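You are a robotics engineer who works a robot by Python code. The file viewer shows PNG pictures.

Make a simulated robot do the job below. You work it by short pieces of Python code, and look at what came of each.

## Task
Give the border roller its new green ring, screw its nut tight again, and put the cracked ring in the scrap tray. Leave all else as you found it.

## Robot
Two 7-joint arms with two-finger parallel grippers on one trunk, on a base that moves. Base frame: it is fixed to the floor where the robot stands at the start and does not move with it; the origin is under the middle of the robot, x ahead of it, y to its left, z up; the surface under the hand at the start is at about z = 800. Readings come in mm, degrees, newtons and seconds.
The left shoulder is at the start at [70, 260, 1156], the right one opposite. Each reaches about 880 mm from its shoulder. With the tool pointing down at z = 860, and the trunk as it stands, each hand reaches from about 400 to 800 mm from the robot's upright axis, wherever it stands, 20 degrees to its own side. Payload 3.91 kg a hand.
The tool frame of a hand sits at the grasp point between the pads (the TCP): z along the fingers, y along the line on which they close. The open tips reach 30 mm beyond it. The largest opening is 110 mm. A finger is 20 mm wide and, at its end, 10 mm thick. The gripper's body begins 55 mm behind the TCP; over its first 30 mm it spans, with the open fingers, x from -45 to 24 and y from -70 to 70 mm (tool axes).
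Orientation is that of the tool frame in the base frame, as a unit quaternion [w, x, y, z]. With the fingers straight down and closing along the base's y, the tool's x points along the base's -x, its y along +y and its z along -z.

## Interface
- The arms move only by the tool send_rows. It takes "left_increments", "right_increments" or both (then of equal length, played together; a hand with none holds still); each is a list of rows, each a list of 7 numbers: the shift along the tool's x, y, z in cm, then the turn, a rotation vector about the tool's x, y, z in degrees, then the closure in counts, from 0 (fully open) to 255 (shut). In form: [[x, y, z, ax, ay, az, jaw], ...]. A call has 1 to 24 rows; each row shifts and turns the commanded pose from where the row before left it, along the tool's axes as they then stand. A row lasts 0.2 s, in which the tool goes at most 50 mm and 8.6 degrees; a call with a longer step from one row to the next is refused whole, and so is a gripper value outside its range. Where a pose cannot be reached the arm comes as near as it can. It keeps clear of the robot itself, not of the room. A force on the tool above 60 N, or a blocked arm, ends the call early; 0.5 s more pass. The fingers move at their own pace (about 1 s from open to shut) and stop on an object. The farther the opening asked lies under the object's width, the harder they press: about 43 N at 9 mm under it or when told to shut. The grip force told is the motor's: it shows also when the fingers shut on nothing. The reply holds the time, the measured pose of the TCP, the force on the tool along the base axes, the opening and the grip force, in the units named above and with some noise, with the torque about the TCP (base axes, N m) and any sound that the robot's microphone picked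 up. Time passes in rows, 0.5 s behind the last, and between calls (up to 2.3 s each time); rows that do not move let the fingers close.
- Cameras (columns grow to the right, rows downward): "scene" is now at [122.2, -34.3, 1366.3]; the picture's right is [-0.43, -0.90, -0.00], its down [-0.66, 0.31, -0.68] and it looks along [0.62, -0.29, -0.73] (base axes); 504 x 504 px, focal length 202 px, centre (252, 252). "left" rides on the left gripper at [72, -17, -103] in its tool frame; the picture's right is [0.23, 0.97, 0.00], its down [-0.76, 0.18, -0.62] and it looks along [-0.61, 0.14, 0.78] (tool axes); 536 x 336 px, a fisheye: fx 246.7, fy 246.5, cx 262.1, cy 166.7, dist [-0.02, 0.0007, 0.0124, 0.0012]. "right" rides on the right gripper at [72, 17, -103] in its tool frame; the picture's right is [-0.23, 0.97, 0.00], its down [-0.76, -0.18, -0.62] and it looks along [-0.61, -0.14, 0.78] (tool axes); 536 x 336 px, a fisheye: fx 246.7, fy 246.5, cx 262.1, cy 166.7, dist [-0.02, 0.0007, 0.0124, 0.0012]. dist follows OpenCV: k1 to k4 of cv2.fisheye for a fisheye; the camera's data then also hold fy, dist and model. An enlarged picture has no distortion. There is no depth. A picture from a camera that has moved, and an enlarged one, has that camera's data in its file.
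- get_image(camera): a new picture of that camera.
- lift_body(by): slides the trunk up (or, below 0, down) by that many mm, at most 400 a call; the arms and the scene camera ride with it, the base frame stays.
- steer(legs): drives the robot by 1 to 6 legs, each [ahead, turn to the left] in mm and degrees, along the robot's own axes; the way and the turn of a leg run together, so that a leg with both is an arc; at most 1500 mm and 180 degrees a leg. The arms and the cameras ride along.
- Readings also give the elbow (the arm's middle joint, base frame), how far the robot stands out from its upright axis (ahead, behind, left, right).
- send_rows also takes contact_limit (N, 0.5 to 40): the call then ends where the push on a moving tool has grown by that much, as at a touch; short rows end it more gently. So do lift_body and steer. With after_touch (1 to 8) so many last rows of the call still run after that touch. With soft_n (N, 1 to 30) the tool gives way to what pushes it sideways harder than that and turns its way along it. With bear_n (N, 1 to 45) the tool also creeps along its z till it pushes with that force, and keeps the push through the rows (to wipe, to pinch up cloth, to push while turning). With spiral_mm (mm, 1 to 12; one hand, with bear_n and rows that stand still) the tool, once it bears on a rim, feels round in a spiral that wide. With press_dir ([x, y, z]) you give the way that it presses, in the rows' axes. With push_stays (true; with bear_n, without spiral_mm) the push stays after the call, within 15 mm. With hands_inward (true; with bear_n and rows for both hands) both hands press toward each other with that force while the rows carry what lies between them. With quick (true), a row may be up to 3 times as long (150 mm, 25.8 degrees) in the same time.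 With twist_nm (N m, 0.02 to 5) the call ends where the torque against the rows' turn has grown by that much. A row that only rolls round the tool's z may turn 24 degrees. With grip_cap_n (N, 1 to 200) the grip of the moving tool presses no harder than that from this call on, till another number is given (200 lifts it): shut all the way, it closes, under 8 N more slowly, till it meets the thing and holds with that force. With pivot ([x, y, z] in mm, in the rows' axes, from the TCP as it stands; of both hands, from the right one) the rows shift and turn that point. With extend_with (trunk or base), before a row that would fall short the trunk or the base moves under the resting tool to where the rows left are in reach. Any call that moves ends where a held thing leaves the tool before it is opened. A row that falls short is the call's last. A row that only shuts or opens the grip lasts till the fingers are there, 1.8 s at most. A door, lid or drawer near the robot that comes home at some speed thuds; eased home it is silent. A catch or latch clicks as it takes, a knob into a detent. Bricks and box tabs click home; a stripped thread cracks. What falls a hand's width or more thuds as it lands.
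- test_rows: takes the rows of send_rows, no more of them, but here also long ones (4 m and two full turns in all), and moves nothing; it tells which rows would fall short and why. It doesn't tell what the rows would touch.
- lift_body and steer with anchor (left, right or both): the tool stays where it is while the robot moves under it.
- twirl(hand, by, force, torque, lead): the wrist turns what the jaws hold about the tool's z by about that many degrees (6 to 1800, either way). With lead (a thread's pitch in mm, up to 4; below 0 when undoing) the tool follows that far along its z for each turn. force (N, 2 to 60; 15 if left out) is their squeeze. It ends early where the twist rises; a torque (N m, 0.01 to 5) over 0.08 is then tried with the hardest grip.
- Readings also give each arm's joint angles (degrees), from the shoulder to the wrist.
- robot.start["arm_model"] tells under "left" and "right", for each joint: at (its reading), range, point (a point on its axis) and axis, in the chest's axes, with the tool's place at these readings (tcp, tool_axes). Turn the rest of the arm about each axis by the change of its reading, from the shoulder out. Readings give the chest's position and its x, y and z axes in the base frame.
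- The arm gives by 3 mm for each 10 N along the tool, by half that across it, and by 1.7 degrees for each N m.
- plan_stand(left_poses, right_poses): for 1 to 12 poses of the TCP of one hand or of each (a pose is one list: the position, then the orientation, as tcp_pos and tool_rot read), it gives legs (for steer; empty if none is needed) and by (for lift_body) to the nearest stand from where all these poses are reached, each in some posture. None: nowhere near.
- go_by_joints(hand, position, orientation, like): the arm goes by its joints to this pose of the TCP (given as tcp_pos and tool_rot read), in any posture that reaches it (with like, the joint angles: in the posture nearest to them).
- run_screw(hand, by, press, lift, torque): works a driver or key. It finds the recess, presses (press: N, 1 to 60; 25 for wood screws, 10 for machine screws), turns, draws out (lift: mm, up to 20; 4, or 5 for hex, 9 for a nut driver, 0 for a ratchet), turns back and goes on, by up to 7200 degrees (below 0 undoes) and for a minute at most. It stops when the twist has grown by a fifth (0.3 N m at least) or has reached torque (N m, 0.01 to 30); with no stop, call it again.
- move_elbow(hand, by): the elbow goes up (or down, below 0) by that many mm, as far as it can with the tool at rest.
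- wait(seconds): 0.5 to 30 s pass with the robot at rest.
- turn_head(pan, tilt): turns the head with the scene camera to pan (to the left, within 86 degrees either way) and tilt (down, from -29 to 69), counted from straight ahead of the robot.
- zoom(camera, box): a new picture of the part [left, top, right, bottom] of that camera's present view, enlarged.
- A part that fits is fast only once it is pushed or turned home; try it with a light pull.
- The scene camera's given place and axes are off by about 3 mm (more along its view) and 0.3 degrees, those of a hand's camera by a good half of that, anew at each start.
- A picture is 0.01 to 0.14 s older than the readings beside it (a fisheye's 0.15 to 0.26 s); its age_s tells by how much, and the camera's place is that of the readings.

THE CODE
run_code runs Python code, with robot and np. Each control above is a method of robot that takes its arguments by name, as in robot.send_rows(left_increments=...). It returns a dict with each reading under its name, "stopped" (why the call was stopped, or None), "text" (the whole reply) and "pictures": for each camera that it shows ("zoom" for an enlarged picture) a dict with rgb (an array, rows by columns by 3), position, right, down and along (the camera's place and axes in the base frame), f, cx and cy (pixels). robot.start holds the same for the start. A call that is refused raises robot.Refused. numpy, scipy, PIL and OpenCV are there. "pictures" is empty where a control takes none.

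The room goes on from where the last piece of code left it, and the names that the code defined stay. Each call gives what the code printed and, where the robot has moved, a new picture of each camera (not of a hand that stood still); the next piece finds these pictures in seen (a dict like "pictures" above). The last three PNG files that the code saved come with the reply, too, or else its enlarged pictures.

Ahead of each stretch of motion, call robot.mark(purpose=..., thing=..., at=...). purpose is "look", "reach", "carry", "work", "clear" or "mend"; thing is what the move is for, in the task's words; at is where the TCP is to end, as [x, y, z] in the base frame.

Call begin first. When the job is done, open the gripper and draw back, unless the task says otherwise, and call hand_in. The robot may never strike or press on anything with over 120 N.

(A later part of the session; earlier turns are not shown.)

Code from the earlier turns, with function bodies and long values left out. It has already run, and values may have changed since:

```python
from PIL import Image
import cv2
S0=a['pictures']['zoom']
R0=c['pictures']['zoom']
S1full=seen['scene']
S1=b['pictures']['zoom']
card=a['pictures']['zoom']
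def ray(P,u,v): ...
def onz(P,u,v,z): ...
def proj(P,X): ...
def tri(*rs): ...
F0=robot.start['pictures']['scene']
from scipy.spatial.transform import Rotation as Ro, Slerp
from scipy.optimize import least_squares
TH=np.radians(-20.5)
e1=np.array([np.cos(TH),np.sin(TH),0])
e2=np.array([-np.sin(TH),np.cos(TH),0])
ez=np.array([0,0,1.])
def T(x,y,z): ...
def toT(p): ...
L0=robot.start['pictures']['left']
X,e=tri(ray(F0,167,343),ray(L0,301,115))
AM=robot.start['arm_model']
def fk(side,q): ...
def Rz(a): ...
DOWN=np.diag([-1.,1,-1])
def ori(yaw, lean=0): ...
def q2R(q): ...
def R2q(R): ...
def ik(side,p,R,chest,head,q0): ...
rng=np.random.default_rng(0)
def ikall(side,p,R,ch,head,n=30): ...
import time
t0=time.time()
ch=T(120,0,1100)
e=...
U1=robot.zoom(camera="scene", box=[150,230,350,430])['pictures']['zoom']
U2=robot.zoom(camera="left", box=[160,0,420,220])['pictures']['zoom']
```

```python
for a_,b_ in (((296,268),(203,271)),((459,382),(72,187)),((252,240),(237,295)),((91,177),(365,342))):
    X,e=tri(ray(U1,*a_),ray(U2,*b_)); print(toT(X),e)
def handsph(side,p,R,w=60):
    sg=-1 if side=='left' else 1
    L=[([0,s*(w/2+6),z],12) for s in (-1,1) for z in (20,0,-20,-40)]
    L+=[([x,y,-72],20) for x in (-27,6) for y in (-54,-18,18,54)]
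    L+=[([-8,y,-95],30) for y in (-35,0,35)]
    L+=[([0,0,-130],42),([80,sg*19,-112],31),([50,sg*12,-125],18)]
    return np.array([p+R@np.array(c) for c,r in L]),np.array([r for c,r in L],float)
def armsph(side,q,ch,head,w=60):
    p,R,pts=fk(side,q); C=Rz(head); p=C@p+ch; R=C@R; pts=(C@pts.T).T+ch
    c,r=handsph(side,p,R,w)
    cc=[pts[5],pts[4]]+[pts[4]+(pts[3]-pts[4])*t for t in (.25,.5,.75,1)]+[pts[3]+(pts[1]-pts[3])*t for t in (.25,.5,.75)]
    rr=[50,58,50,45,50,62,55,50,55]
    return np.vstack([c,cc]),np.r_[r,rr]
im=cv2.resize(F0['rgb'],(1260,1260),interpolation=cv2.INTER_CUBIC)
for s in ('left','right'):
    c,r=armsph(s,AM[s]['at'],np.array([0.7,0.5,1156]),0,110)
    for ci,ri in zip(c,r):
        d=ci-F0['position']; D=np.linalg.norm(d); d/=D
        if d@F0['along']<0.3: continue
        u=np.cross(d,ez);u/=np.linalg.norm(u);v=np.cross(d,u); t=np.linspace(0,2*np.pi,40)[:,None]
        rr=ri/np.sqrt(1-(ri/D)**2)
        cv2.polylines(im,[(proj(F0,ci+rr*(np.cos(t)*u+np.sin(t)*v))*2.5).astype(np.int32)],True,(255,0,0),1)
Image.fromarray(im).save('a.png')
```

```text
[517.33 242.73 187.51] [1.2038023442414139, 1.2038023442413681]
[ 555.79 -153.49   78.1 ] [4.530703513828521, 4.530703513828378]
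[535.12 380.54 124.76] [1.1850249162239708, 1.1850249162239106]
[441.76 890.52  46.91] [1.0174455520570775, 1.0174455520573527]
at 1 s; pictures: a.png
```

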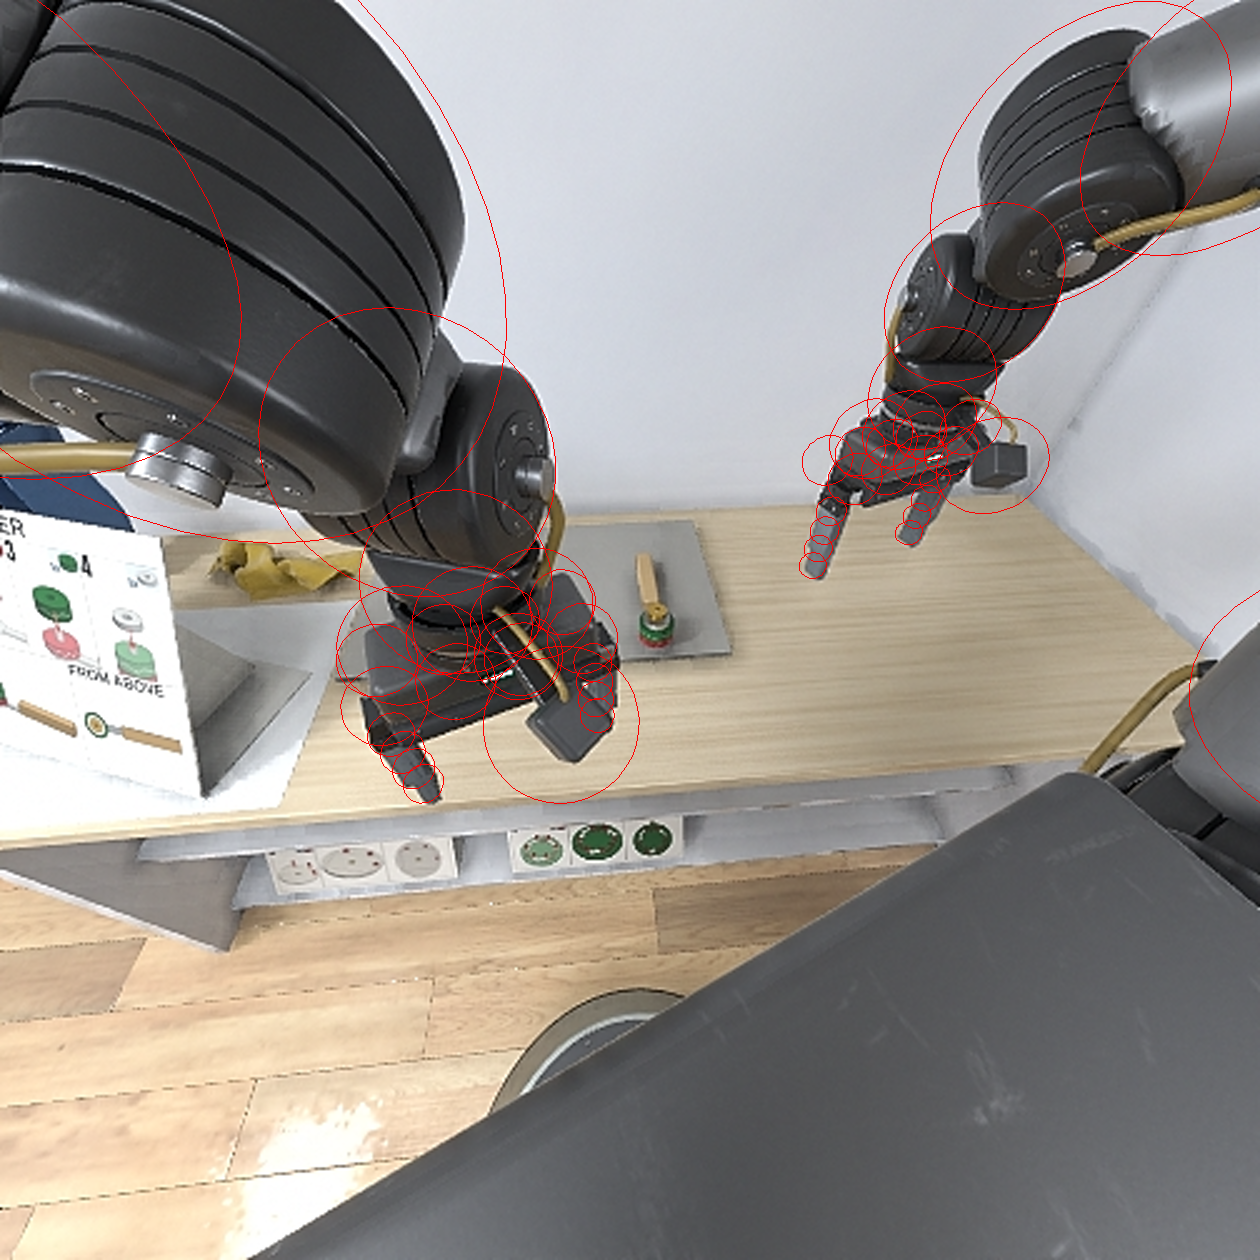

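```python
from scipy.optimize import minimize
def sweep_left(q,ch,head):
    c,r=armsph('left',q,ch,head,40); return c[-9:],r[-9:]
PROF=np.array([[0,25,-30],[0,25,-50],[60,20,-72],[36,30,-95],[0,42,-130],[82,25,-112],[51,18,-125]],float)  # radius, sphere r, z
def clearance(qL,qR,ch,head,tcp):
    cR,rR=armsph('right',qR,ch,head,26); cL,rL=sweep_left(qL,ch,head)
    d1=(np.linalg.norm(cR[:,None]-cL[None],axis=2)-rR[:,None]-rL[None]).min(1)
    rad=np.linalg.norm(cR[:,:2]-tcp[:2],axis=1); h=tcp[2]-cR[:,2]
    d2=(np.hypot(rad[:,None]-PROF[None,:,0],h[:,None]-PROF[None,:,2])-rR[:,None]-PROF[None,:,1]).min(1)
    return np.minimum(d1,d2)
def ikaxis(side,p,zdir,ch,head,q0,mar=6):
    C=Rz(head); pl=C.T@(np.array(p)-ch); zl=C.T@zdir
    rg=np.array(AM[side]['range']); q0=np.clip(q0,rg[:,0]+mar+.1,rg[:,1]-mar-.1)
    def f(q):
        a,b,_=fk(side,q); return np.r_[a-pl,(b[:,2]-zl)*300,(q-q0)*0.01]
    s=least_squares(f,q0,bounds=(rg[:,0]+mar,rg[:,1]-mar)); return s.x,np.linalg.norm(s.fun[:6])
def best_right(ch,head,qL,tcp,q0,flip=True):
    rg=np.array(AM['right']['range']); C=Rz(head); tgt=T(772,-65,846)
    def eq(x):
        p,R,_=fk('right',x[:7]); p=C@p+ch; R=C@R
        Rt=ori(159.5,-x[7]) if flip else ori(-20.5,x[7])
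        return np.r_[(p-tgt)/10,Ro.from_matrix(R@Rt.T).as_rotvec()*30]
    s=minimize(lambda x:-x[8]/10,np.r_[q0,10,0],method='SLSQP',bounds=[(a+5,b-5) for a,b in rg]+[(0,35),(-100,60)],
      constraints=[dict(type='eq',fun=eq),dict(type='ineq',fun=lambda x:(clearance(qL,x[:7],ch,head,tcp)-x[8])/10)],options=dict(maxiter=80))
    return s.x,np.linalg.norm(eq(s.x))*10
t0=time.time()
tcp=T(619,-68,893)
for y_,h_,z_ in ((-120,0,1100),(-170,0,1100),(-120,8,1100),(-170,8,1100),(-210,8,1100),(-170,15,1100),(-170,8,1156),(-170,8,1040)):
    ch=T(180,y_,z_); head=-20.5+h_
    qL,eL=ikaxis('left',tcp,-ez,ch,head,np.array([118,0,-115,95,-60,30,-80.]))
    qr,er=ikaxis('left',T(737,311,846),-ez,ch,head,np.array([114,22,-130,70,-50,30,-80.]))
    qt,et=ikaxis('left',T(835,235,850),-ez*np.cos(.26)+e1*np.sin(.26),ch,head,np.array([114,22,-130,70,-50,30,-80.]))
    x,e=best_right(ch,head,qL,tcp,np.array([110,0,-120,60,-60,45,-30.]))
    print(y_,h_,z_,'nut',round(eL,1),'ring',round(er,1),qr.round()[:6],'tray',round(et,1),qt[3].round(),'| right',round(e,1),x.round())
print(time.time()-t0)
```

```text
-120 0 1100 nut 0.0 ring 0.0 [ 117.   41. -141.   88.  -58.   21.] tray 0.0 82.0 | right 3.2 [ 100.  -18. -115.   47.  -75.   26.  -24.    0.   -4.]
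-170 0 1100 nut 0.0 ring 0.0 [ 116.   45. -141.   82.  -61.   22.] tray 0.0 78.0 | right 39.0 [ 102.  -18. -114.   50.  -72.   28.  -21.    0.   -2.]
-120 8 1100 nut 0.0 ring 0.0 [ 112.   28. -138.   79.  -56.   26.] tray 0.0 70.0 | right 0.0 [  99.   -8. -115.   50.  -79.   31.  -24.    8.   27.]
-170 8 1100 nut 0.0 ring 0.0 [ 111.   31. -140.   73.  -57.   28.] tray 0.0 67.0 | right 0.0 [  98.  -15. -113.   43.  -79.   26.  -23.    2.    9.]
-210 8 1100 nut 0.0 ring 0.0 [ 110.   32. -141.   66.  -59.   31.] tray 0.0 62.0 | right 15.7 [ 100.  -18. -115.   47.  -74.   26.  -15.    0.   -9.]
-170 15 1100 nut 0.0 ring 0.0 [ 107.   18. -140.   61.  -57.   35.] tray 0.0 53.0 | right 0.0 [ 100.   -6. -119.   48.  -78.   38.  -21.   12.   36.]
-170 8 1156 nut 0.0 ring 0.0 [ 105.   31. -140.   71.  -53.   25.] tray 0.0 64.0 | right 0.0 [  90.  -18. -113.   34.  -79.   22.  -29.    3.   13.]
-170 8 1040 nut 0.0 ring 0.0 [ 118.   30. -141.   73.  -62.   33.] tray 0.0 67.0 | right 0.0 [ 106.  -14. -115.   48.  -79.   31.  -20.    1.   -3.]
4.214956998825073
at 1 s; pictures: none, as the robot has not moved
```

```python
for y_,h_,z_ in ((67,20.5,1156),(0,0,1156),(0,8,1156),(0,15,1156),(-30,0,1156),(-30,8,1156),(-60,0,1156),(-60,8,1156),(-60,15,1156),(-100,10,1156),(-100,15,1156),(-130,15,1156),(-130,20,1156)):
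    ch=T(180,y_,z_); head=-20.5+h_
    qL,eL=ikaxis('left',tcp,-ez,ch,head,np.array([118,0,-115,95,-60,30,-80.]))
    qr,er=ikaxis('left',T(737,311,846),-ez,ch,head,np.array([114,22,-130,70,-50,30,-80.]))
    qt,et=ikaxis('left',T(845,250,850),-ez,ch,head,np.array([114,22,-130,70,-50,30,-80.]))
    x,e=best_right(ch,head,qL,tcp,np.array([110,0,-120,60,-60,45,-30.]))
    print(y_,h_,z_,'nut',round(eL,1),qL.round()[:6],'ring',round(er,1),qr.round()[3],'tray',round(et,1),qt[3].round(),'| right',round(e,1),x.round())
```

```text
67 20.5 1156 nut 128.0 [ 90. -17. -91.  88. -73.  -1.] ring 0.0 64.0 tray 59.3 42.0 | right 0.0 [  97.   34. -121.   77.  -77.   34.  -30.   25.   60.]
0 0 1156 nut 0.0 [ 111.  -14. -117.   94.  -56.   18.] ring 0.0 94.0 tray 0.0 59.0 | right 0.0 [  92.   -2. -110.   54.  -79.   20.  -34.    7.   25.]
0 8 1156 nut 11.8 [ 97. -17. -99.  83. -78.   8.] ring 0.0 84.0 tray 0.0 36.0 | right 0.0 [  94.    7. -115.   59.  -79.   29.  -31.   16.   45.]
0 15 1156 nut 49.2 [ 94. -17. -95.  85. -78.   4.] ring 0.0 73.0 tray 21.4 25.0 | right 0.0 [  96.    7. -137.   52.  -76.   59.  -38.   31.   60.]
-30 0 1156 nut 0.0 [ 111.   -9. -118.  100.  -56.   15.] ring 0.0 93.0 tray 0.0 59.0 | right 0.0 [  92.   -7. -110.   50.  -79.   20.  -33.    6.   22.]
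-30 8 1156 nut 0.0 [ 108.  -17. -113.   90.  -62.   17.] ring 0.0 83.0 tray 0.0 36.0 | right 0.0 [  93.    3. -114.   56.  -79.   29.  -30.   15.   42.]
-60 0 1156 nut 0.0 [ 111.   -5. -118.  104.  -56.   13.] ring 0.0 91.0 tray 0.0 59.0 | right 0.0 [  91.  -11. -110.   45.  -79.   19.  -33.    5.   17.]
-60 8 1156 nut 0.0 [ 111.  -14. -117.   95.  -56.   17.] ring 0.0 81.0 tray 0.0 34.0 | right 0.0 [  93.   -1. -115.   52.  -79.   29.  -30.   13.   39.]
-60 15 1156 nut 6.7 [  98.  -17. -100.   84.  -78.    9.] ring 0.0 71.0 tray 22.1 24.0 | right 0.0 [  94.    8. -117.   57.  -79.   36.  -28.   21.   56.]
-100 10 1156 nut 0.0 [ 111.  -10. -117.   99.  -56.   16.] ring 0.0 75.0 tray 7.7 24.0 | right 0.0 [  93.   -4. -115.   48.  -79.   30.  -28.   13.   39.]
-100 15 1156 nut 0.0 [ 111.  -16. -117.   93.  -56.   18.] ring 0.0 68.0 tray 24.9 24.0 | right 0.0 [  93.    2. -118.   51.  -79.   37.  -28.   19.   52.]
-130 15 1156 nut 0.0 [ 111.  -12. -117.   97.  -56.   17.] ring 0.0 64.0 tray 28.1 23.0 | right 0.0 [  97.   -2. -130.   55.  -65.   44.  -16.   17.   47.]
-130 20 1156 nut 0.0 [ 110.  -17. -117.   91.  -57.   19.] ring 0.0 55.0 tray 45.5 23.0 | right 0.0 [  96.    4. -129.   54.  -69.   49.  -20.   24.   60.]
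at 1 s; pictures: none, as the robot has not moved
```

```python
for cam,box in (('left',[0,0,400,40]),('right',[136,0,536,40])):
    try:
        P=robot.zoom(camera=cam, box=box)['pictures']['zoom']; print(P['f'],P['cx'],P['cy'],onz(P,268,0,800),onz(P,268,268,800))
        globals()['B'+cam]=P
    except Exception as ex: print(ex)
```

```text
183.3 393.0 393.0 [  85.64 -217.84  800.  ] [ 319.37 -258.19  800.  ]
188.8 130.9 404.7 [ 153.15 -220.11  800.  ] [ 376.6  -176.02  800.  ]
at 1 s; pictures: 016_zoom.png, 017_zoom.png
```

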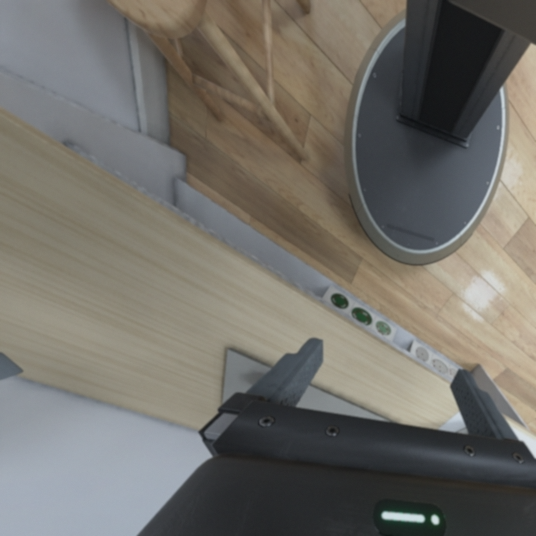

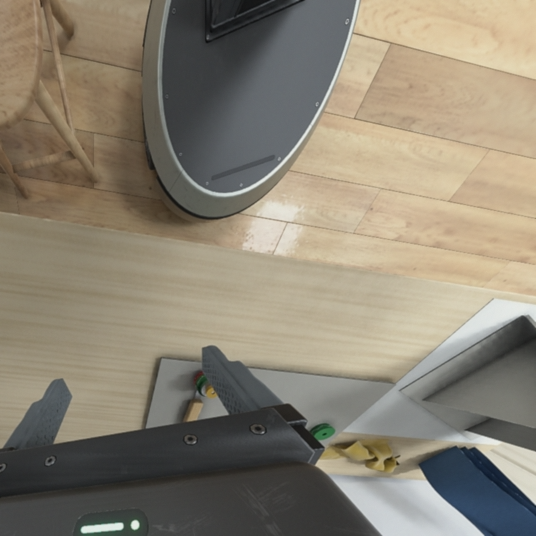

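```python
print('foot',tri(ray(Bleft,303,159),ray(Bright,96,181)),onz(Bleft,303,159,0),onz(Bright,96,181,0))
print('foot2',tri(ray(Bleft,219,118),ray(Bright,25,197)),onz(Bleft,219,118,0))
print('foot3',onz(Bleft,307,12,0),onz(Bright,70,34,0))
print('column corner',tri(ray(Bleft,397,121),ray(Bright,206,42)))
print('screw',tri(ray(Bleft,382,229),ray(Bright,206,185)))
def plan(P,z,x0=-600,x1=700,y0=-1100,y1=500,s=2):
    X,Y=np.meshgrid(np.arange(x1,x0,-s),np.arange(y1,y0,-s),indexing='ij')
    W=np.stack([X.ravel(),Y.ravel(),np.full(X.size,z)],1)
    uv=proj(P,W); uv[(W-P['position'])@P['along']<1]=-10
    uv=uv.reshape(X.shape+(2,)).astype(np.float32)
    im=cv2.remap(P['rgb'],uv[...,0],uv[...,1],cv2.INTER_LINEAR)
    f=lambda p:(int((y1-p[1])/s),int((x1-p[0])/s))
    return im,f
for i,(P,z) in enumerate(((Bleft,0),(Bleft,250),(Bright,250))):
    im,f=plan(P,z)
    cv2.circle(im,f((0,0)),142,(255,0,0),1); cv2.circle(im,f(T(180,-75,0)),142,(0,0,255),1)
    Image.fromarray(im).save(f'p{i}.png')
```

```text
foot (array([  49.73, -475.31,    2.61]), [3.7062490444195126, 3.7062490444194776]) [  52.97 -475.16    0.  ] [  45.44 -476.33    0.  ]
foot2 (array([  14.02, -796.59,  -33.57]), [3.2041091565106963, 3.2041091565107553]) [  23.4  -774.93    0.  ]
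foot3 [-251.5 -443.1    0. ] [-258.99 -452.73    0.  ]
column corner (array([ -52.51, -110.41,  240.52]), [3.522503288485289, 3.522503288485213])
screw (array([ 195.2 , -107.78,  244.18]), [4.747137447872742, 4.74713744787273])
at 1 s; pictures: p0.png, p1.png, p2.png
```

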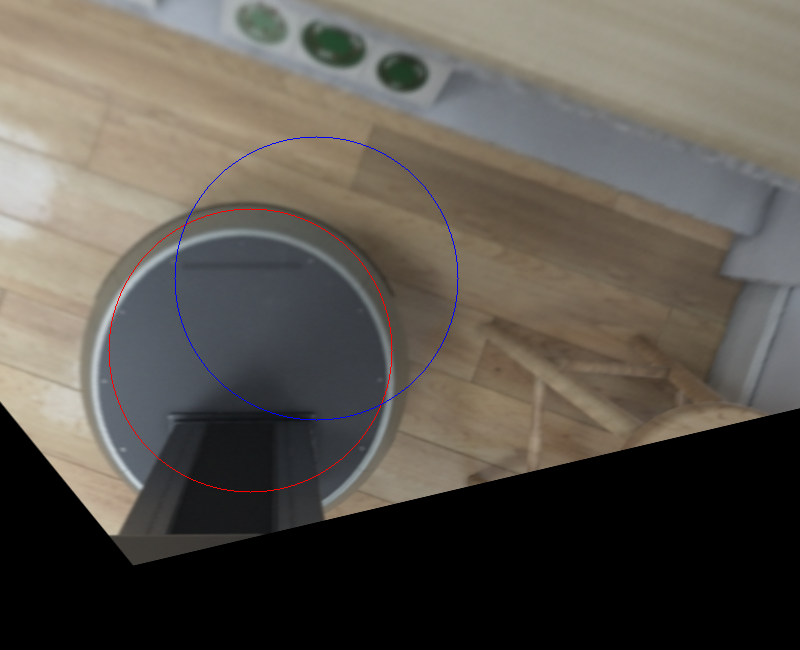

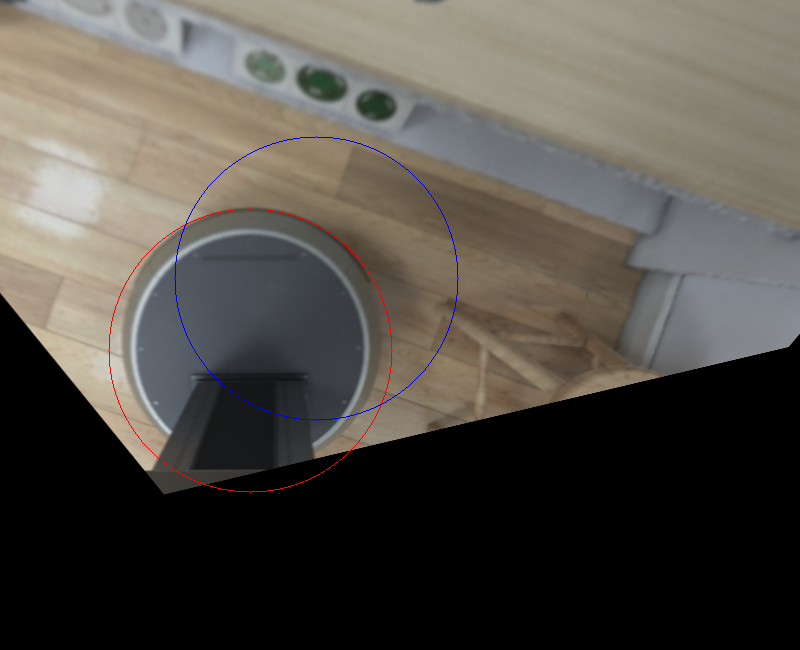

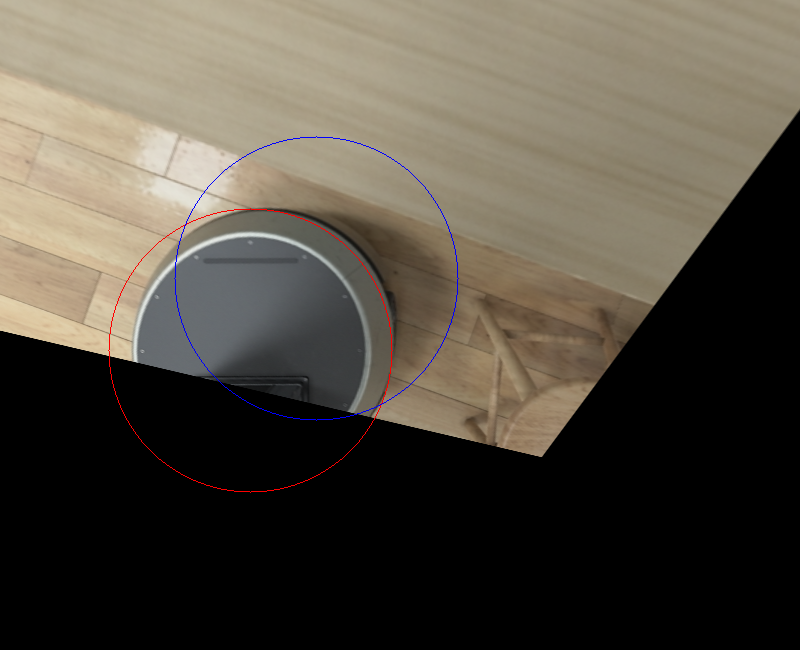

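```python
robot.mark(purpose="reach", thing="border roller", at=[448,-220,1079])
r=robot.steer(legs=[[0,-39.5],[190,0],[0,28]])
print(r['text'])
```

```text
time: 6.7
left_tcp_pos: [447.2, -221.1, 1078.0]
left_tool_rot: [0.001, 0.099, 0.995, 0.0]
left_ft_force: [0.7, 1.3, 0.0]
left_wrist_torque: [-0.03, 0.0, 0.02]
left_grip_width: 110.1
left_finger_force: 0.2
left_joint angles: [125.3, -4.7, -84.7, 117.5, -73.5, 31.6, -141.3]
left_elbow: [553.7, -2.3, 1374.8]
right_tcp_pos: [440.2, -597.9, 1079.0]
right_tool_rot: [0.001, 0.099, 0.995, 0.0]
right_ft_force: [0.2, -0.7, 0.4]
right_wrist_torque: [-0.03, 0.0, 0.01]
right_grip_width: 109.9
right_finger_force: 0.0
right_joint angles: [-13.7, 137.5, 16.4, 127.3, -56.2, 33.0, 150.6]
right_elbow: [208.3, -652.1, 1423.4]
trunk travel left (down, up): [-666.0, 274.0]
robot x, y, heading: [150.1, -119.5, -11.4]
stands out: [458.0, 284.0, 323.0, 591.0]
chest position: [146.6, -120.1, 1155.5]
chest axes: [[0.9802, -0.1982, -0.0002], [0.1982, 0.9802, -0.0004], [0.0003, 0.0003, 1.0]]
head pan, tilt: [15.0, 47.0]
at 7 s; pictures: scene, right, left
```

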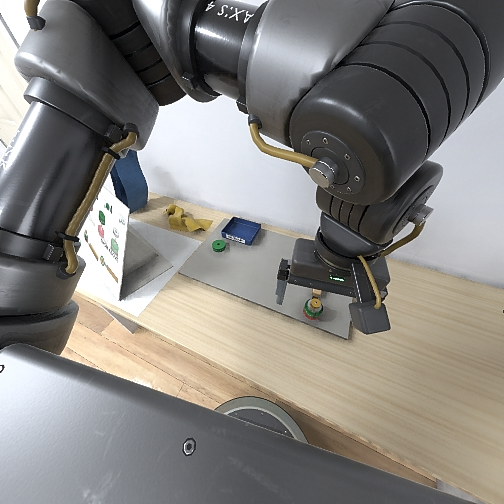

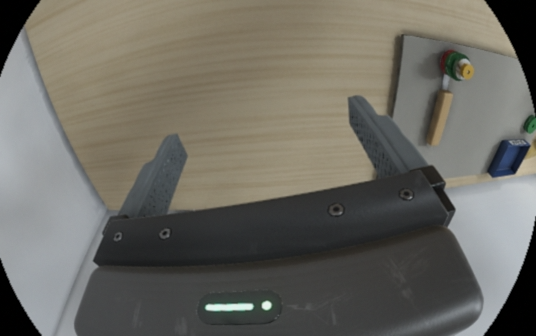

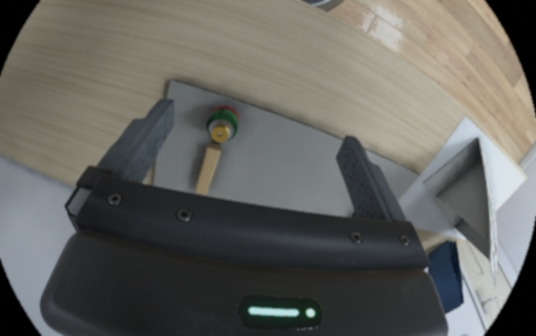

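```python
def zm(cam,u,v,h): 
    return robot.zoom(camera=cam, box=[int(u-h),int(v-h),int(u+h),int(v+h)])['pictures']['zoom']
def big(P,name,s=2,box=None):
    a=P['rgb'] if box is None else P['rgb'][box[1]:box[3],box[0]:box[2]]
    Image.fromarray(a).resize((a.shape[1]*s,a.shape[0]*s),Image.BICUBIC).save(name)
S2=zm('scene',314,305,42); L2=zm('left',222,128,30); R2=zm('right',456,68,30)
S2b=zm('scene',232,238,42); R2h=zm('right',446,102,56); L2h=zm('left',214,150,52); R2b=zm('right',500,145,36)
big(S2,'a.png',4,(130,140,380,390)); big(L2,'b.png'); big(R2,'c.png')
```

```text
at 7 s; pictures: a.png, b.png, c.png
```

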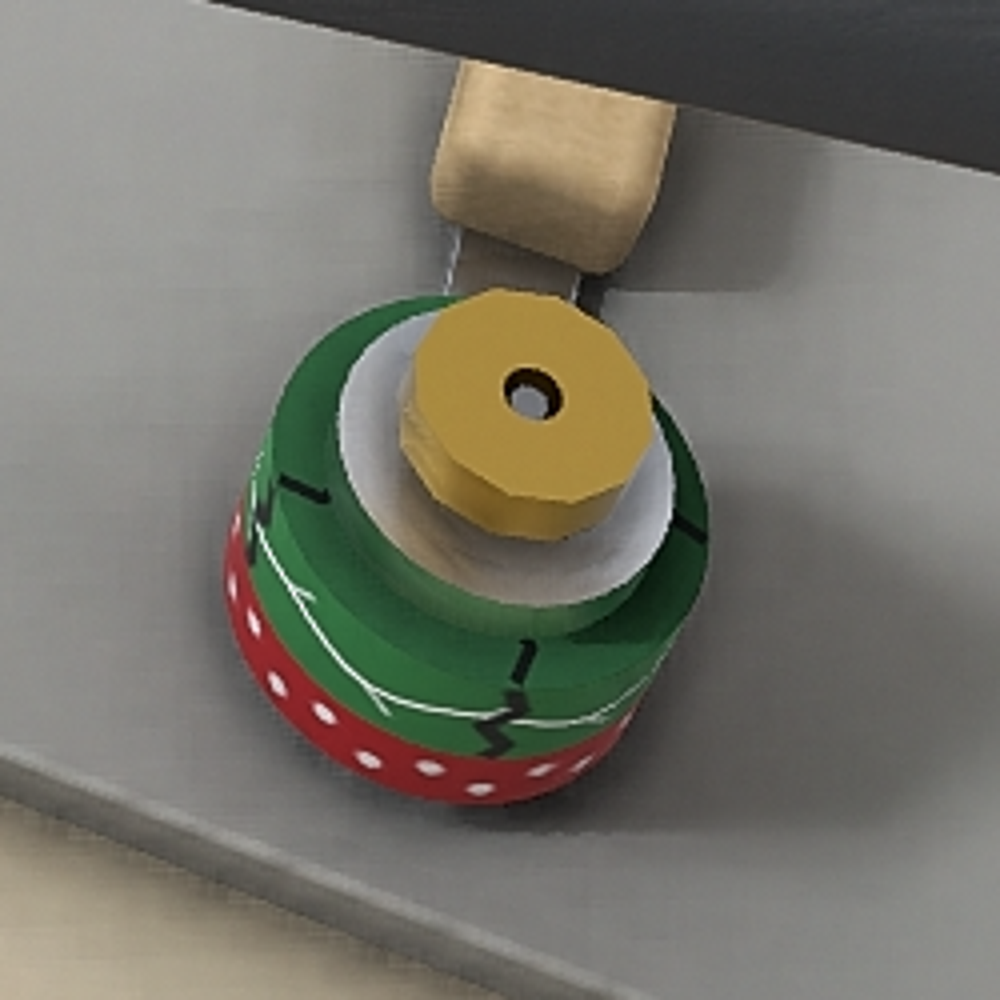

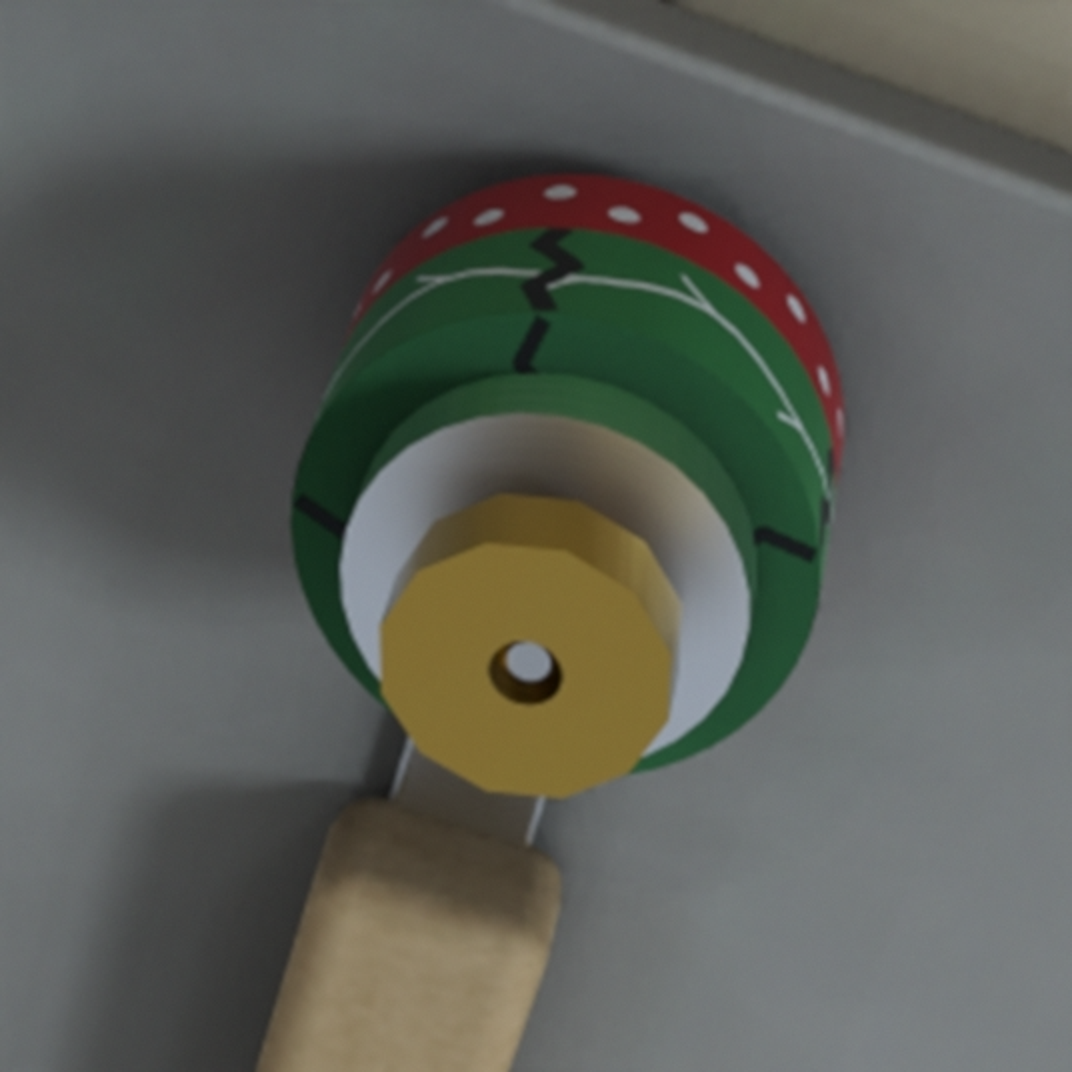

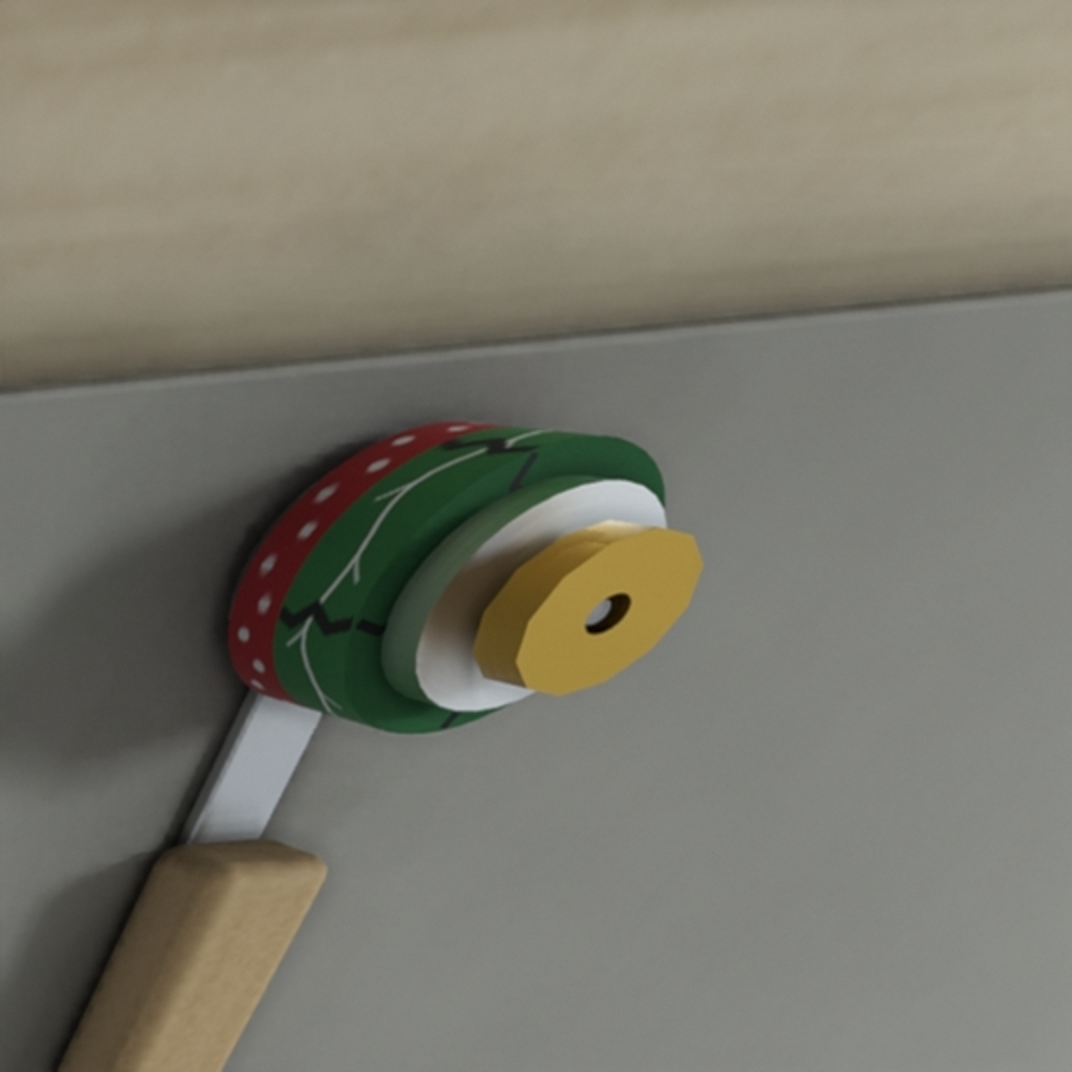

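```python
rs=dict(S2=ray(S2,130+532/4,140+393.5/4),L2=ray(L2,525/2,671/2),R2=ray(R2,608/2,613/2),S0=ray(S0,180+465/6,220+262/6))
print(tri(*rs.values())); print(tri(rs['L2'],rs['R2'])); print(tri(rs['S2'],rs['R2'])); print(tri(rs['S2'],rs['L2'],rs['R2']))
print('crack top',tri(ray(L2,543/2,319/2),ray(R2,535/2,455/2)),tri(ray(L2,298/2,500/2),ray(R2,360/2,626/2)))
print('crack bottom',tri(ray(L2,562/2,230/2),ray(R2,447/2,445/2)))
def circ(c,r,n=72):
    t=np.linspace(0,2*np.pi,n); return np.array(c)+np.stack([r*np.cos(t),r*np.sin(t),0*t],1)
def fitc(P,pts,xy):
    # radius and height of a level circle with known centre xy
    def f(x): return [np.linalg.norm(onz(P,u,v,x[1])[:2]-xy)-x[0] for u,v in pts]
    s=least_squares(f,[20,850]); return s.x,np.abs(s.fun).max().round(2)
N0=tri(rs['L2'],rs['R2'])[0]
xyL=onz(L2,525/2,671/2,N0[2])[:2]; xyR=onz(R2,608/2,613/2,N0[2])[:2]; xyS=onz(S0,180+465/6,220+262/6,N0[2])[:2]
h=lambda L:[(u/2,v/2) for u,v in L]; g=lambda L:[(180+u/6,220+v/6) for u,v in L]
print('nut top',fitc(L2,h([(487,543),(565,549),(634,588),(672,650),(670,717),(630,773),(563,798),(483,791),(381,688),(382,624),(420,571)]),xyL))
print('nut bottom',fitc(L2,h([(502,492),(578,498),(645,537),(682,600),(438,520)]),xyL),fitc(R2,h([(474,641),(485,611),(512,576),(481,676),(604,521)]),xyR))
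print('washer top',fitc(L2,h([(520,413),(340,570),(750,615),(380,472),(680,470),(700,725),(365,652)]),xyL),fitc(R2,h([(416,660),(465,710),(620,479),(666,520),(480,548)]),xyR),fitc(S0,g([(268,355),(655,365),(460,498),(330,455),(600,455)]),xyS))
print('washer bottom',fitc(L2,h([(540,374),(420,409),(680,420),(755,540)]),xyL),fitc(R2,h([(383,640),(400,592),(450,530),(560,479),(400,688)]),xyR))
print('green top',fitc(L2,h([(540,313),(291,520),(822,570),(340,660),(760,715),(660,768)]),xyL),fitc(R2,h([(420,733),(664,490),(610,436),(345,660),(480,714)]),xyR),fitc(S0,g([(203,420),(711,420),(460,600),(270,297),(650,303)]),xyS))
print('green bottom',fitc(L2,h([(570,228),(420,265),(720,278),(815,400)]),xyL),fitc(S0,g([(450,724),(260,655),(620,672),(205,575)]),xyS))
print('red bottom',fitc(L2,h([(580,173),(440,208),(740,230),(830,350)]),xyL),fitc(S0,g([(450,808),(270,750),(620,750),(200,640)]),xyS))
big(R2h,'a.png'); big(L2h,'b.png'); big(S2b,'c.png')
```

```text
(array([ 560.57, -282.04,  869.53]), [1.1259641372299591, 3.6303069234536967, 1.6355536722264659, 1.0614256216579625])
(array([ 562.23, -280.8 ,  868.39]), [2.466378551773176, 2.4663785517732557])
(array([ 559.25, -282.67,  869.34]), [0.39383680547683925, 0.39383680547697997])
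(array([ 560.93, -281.77,  869.45]), [1.5521623272917773, 3.2588703236708896, 1.9136330611894816])
crack top (array([ 538.49, -280.27,  846.74]), [2.3937823197189134, 2.393782319718884]) (array([ 557.58, -304.42,  847.1 ]), [2.2590041238097744, 2.259004123809759])
crack bottom (array([ 538.22, -280.82,  828.95]), [2.355679480521204, 2.3556794805212133])
nut top (array([ 13.51, 868.71]), np.float64(0.31))
nut bottom (array([ 13.24, 858.92]), np.float64(0.31)) (array([ 13.44, 859.7 ]), np.float64(0.19))
washer top (array([ 18.87, 855.04]), np.float64(0.45)) (array([ 18.78, 854.86]), np.float64(0.15)) (array([ 19.05, 855.33]), np.float64(0.26))
washer bottom (array([ 18.91, 847.38]), np.float64(0.24)) (array([ 18.04, 845.76]), np.float64(0.31))
green top (array([ 24.93, 847.37]), np.float64(0.32)) (array([ 24.63, 846.53]), np.float64(0.4)) (array([ 25.17, 847.01]), np.float64(0.51))
green bottom (array([ 24.22, 828.14]), np.float64(0.08)) (array([ 25.29, 829.36]), np.float64(0.56))
red bottom (array([ 24.77, 817.36]), np.float64(0.01)) (array([ 25.14, 816.47]), np.float64(0.63))
at 7 s; pictures: a.png, b.png, c.png
```

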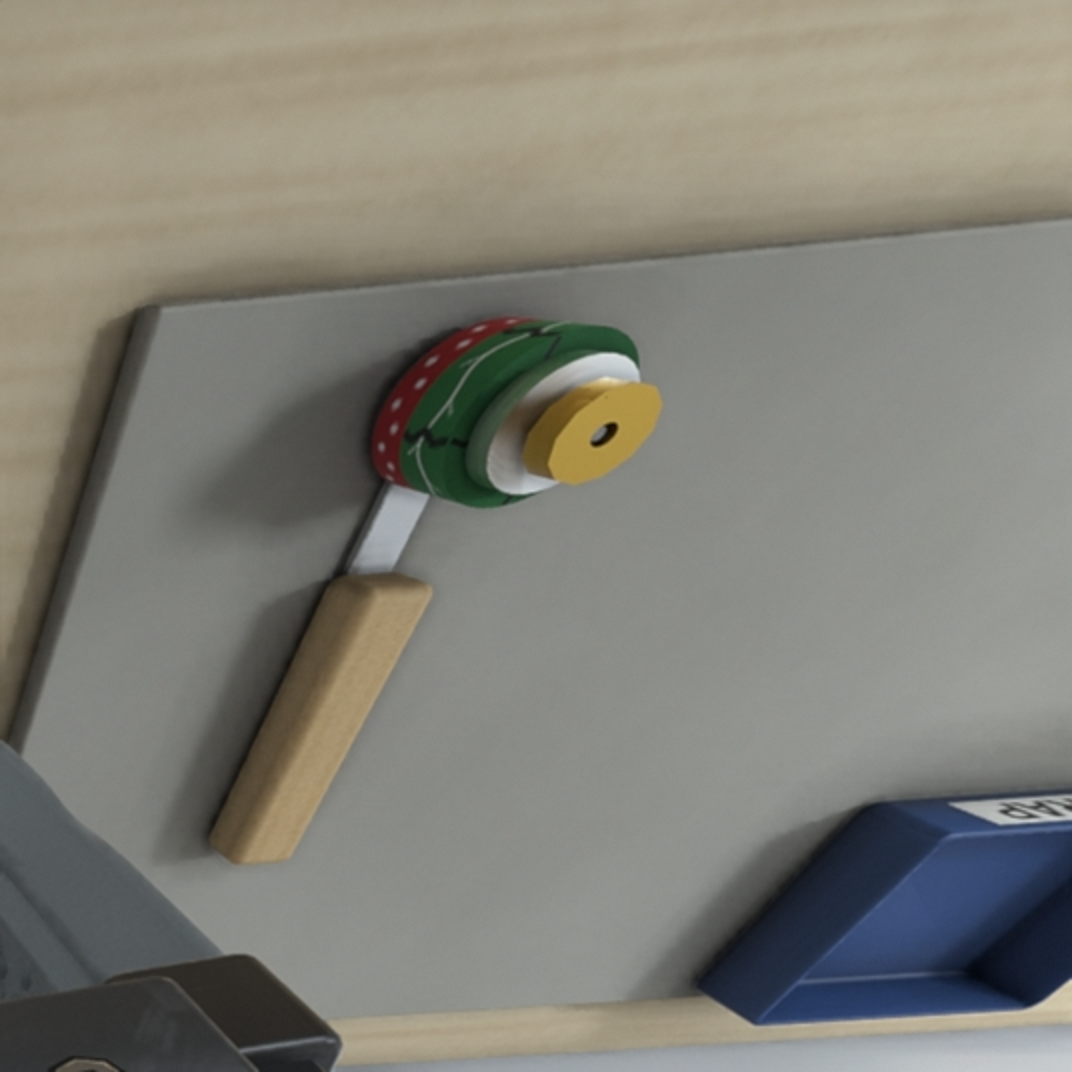

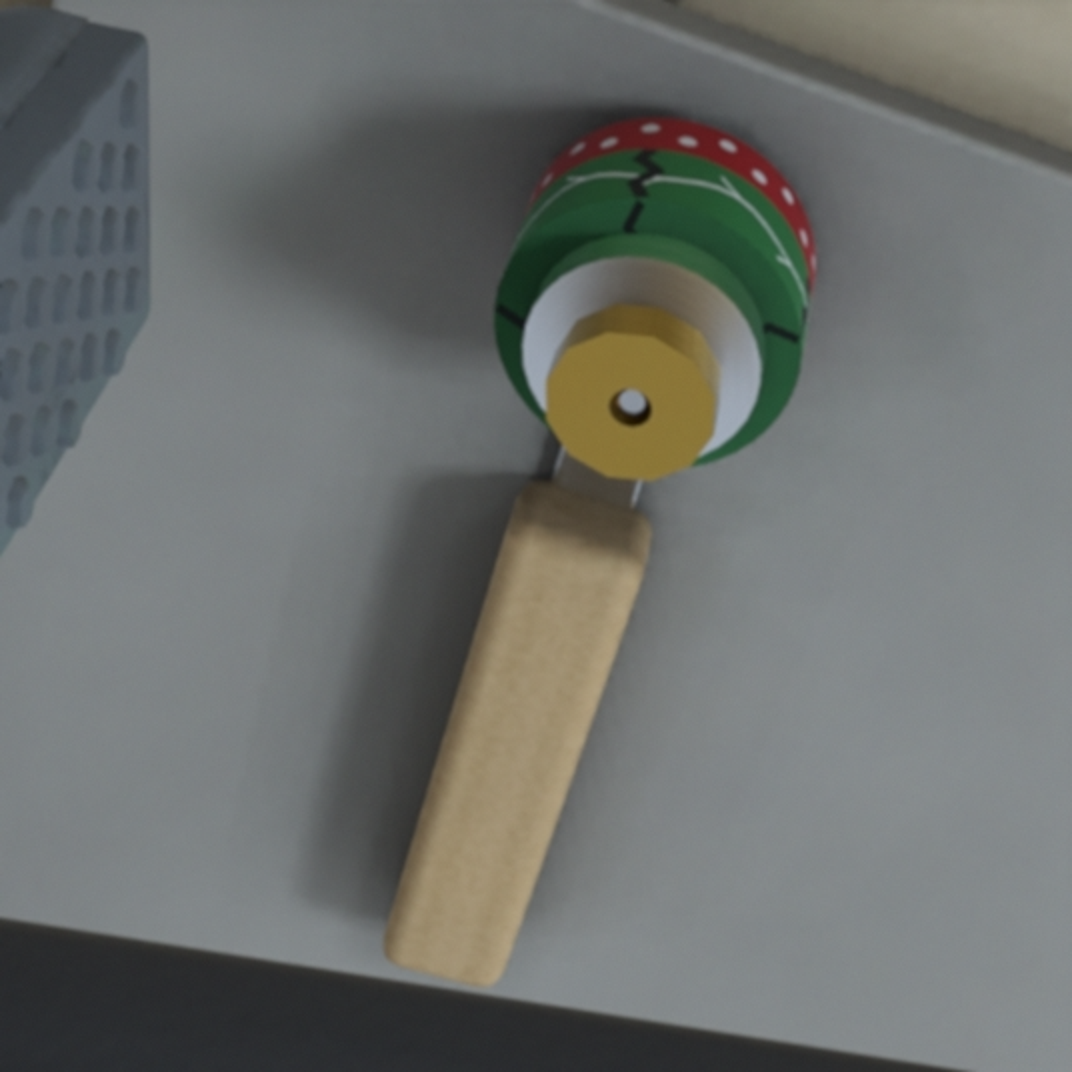

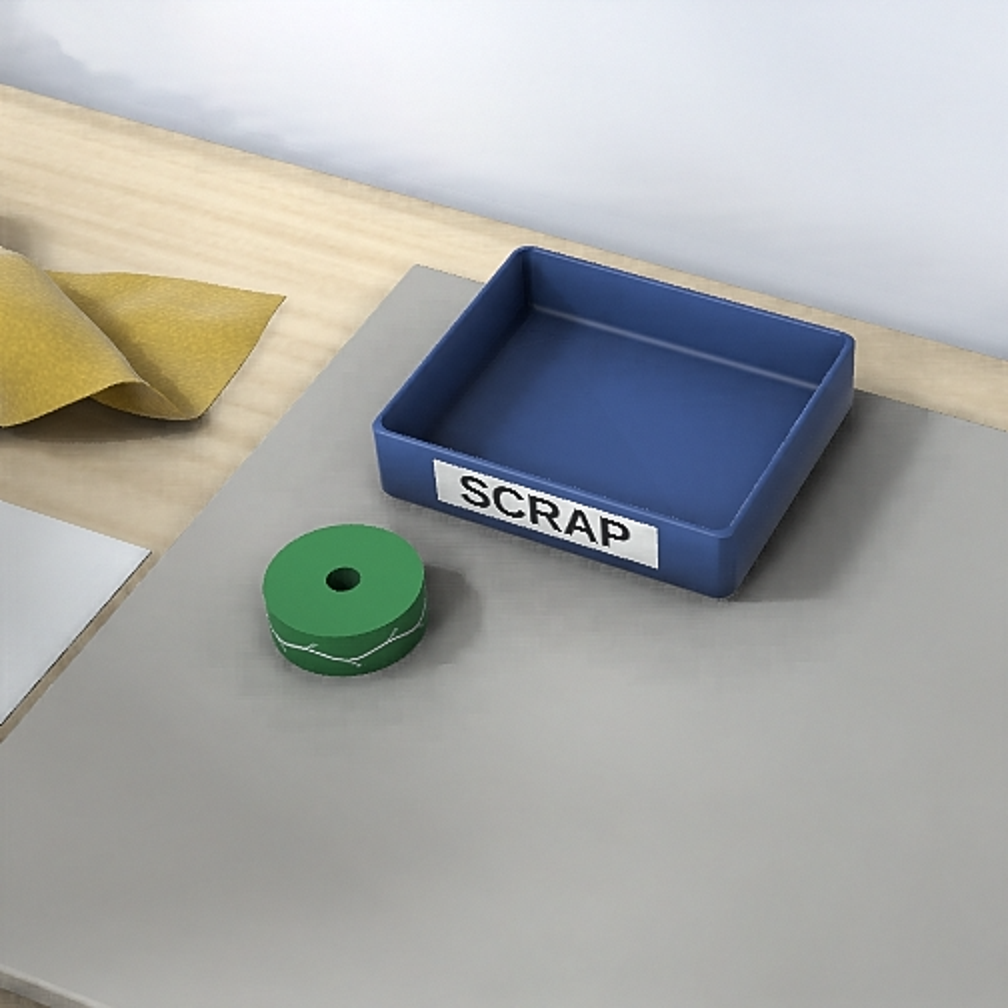

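```python
print('mat corner',tri(ray(R2h,160/2,307/2),ray(S0,437,366)))
for z in (829,832):
    print(z,'L',[toT(onz(L2h,u/2,v/2,z)).round(1) for u,v in ((508,535),(387,935),(645,572),(503,975),(440,975))])
    print(z,'R',[toT(onz(R2h,u/2,v/2,z)).round(1) for u,v in ((431,596),(292,853),(368,592),(237,858),(262,863))])
print('R bottom',[toT(onz(R2h,u/2,v/2,812)).round(1) for u,v in ((332,582),(210,836))])
print('nut L',toT(np.r_[xyL,0]),'R',toT(np.r_[xyR,0]))
print('ring',tri(ray(S2b,343/2,578.5/2),ray(R0,341.5,343.5),ray(S1,211,234.8)), onz(S2b,343/2,578.5/2,828),onz(S1,211,234.8,828))
print('tray top',[toT(onz(S2b,u/2,v/2,840)).round() for u,v in ((372,428),(520,244),(856,336),(732,538))],'bottom',[toT(onz(S2b,u/2,v/2,810)).round() for u,v in ((381,492),(730,600))])
def st(): 
    return last
last=r
def chest(r=None):
    r=r or last; ax=np.array(r['chest axes']); return np.array(r['chest position']),np.degrees(np.arctan2(ax[0][1],ax[0][0]))
ch,head=chest(); print(ch,head)
tcp=np.array([560.5,-282,890])
qL,eL=ikaxis('left',tcp,-ez,ch,head,np.array(last['left_joint angles'])); print(qL.round(),eL)
for flip,q0 in ((True,[110,0,-120,60,-60,45,-30.]),(False,[110,0,-120,60,-60,45,150.]),(True,[70,10,-20,60,40,-100,150.]),(False,[70,10,-20,60,40,-100,-30.])):
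    x,e=best_right(ch,head,qL,tcp,np.array(q0),flip); print(flip,x.round(),round(e,1))
```

```text
mat corner (array([ 489.  , -369.91,  810.13]), [1.1639485312375548, 1.163948531237631])
829 L [array([687.4, -76.6, 829. ]), array([795.8, -75.1, 829. ]), array([685.9, -51.2, 829. ]), array([798.2, -49.7, 829. ]), array([803.3, -62.1, 829. ])]
829 R [array([682.6, -53.7, 829. ]), array([792.4, -51.9, 829. ]), array([679.5, -77.3, 829. ]), array([793.4, -74.6, 829. ]), array([796.8, -62.5, 829. ])]
832 L [array([685.2, -76.6, 832. ]), array([792.7, -75.1, 832. ]), array([683.7, -51.5, 832. ]), array([795., -50., 832.]), array([800.1, -62.2, 832. ])]
832 R [array([681.4, -56.6, 832. ]), array([790.3, -54.8, 832. ]), array([678.4, -80. , 832. ]), array([791.3, -77.4, 832. ]), array([794.7, -65.4, 832. ])]
R bottom [array([681.1, -77.2, 812. ]), array([792.3, -76.2, 812. ])]
nut L [627.74 -65.3    0.  ] R [622.69 -68.24   0.  ]
ring (array([801.09,  32.55, 832.81]), [2.060511284644737, 2.951493473473613, 0.9073843934001532]) [808.7   34.04 828.  ] [808.55  32.37 828.  ]
tray top [array([800., 335., 840.]), array([908., 336., 840.]), array([909., 208., 840.]), array([801., 205., 840.])] bottom [array([802., 336., 810.]), array([803., 207., 810.])]
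[ 146.6 -120.1 1155.5] -11.431283567029633
[ 104.  -13. -109.   91.  -68.   13. -141.] 0.0011003323048497785
True [  93.    0. -114.   53.  -79.   29.  -29.   14.   35.] 0.0
False [  95.   -9. -142.   42.  -68.   63.  149.   24.  -10.] 0.0
True [  55.   10.  -22.   84.   31. -110.  167.    0.   55.] 313.0
False [  49.    6.  -11.   90.    0. -110.   10.    0.   48.] 292.4
at 7 s; pictures: none, as the robot has not moved
```

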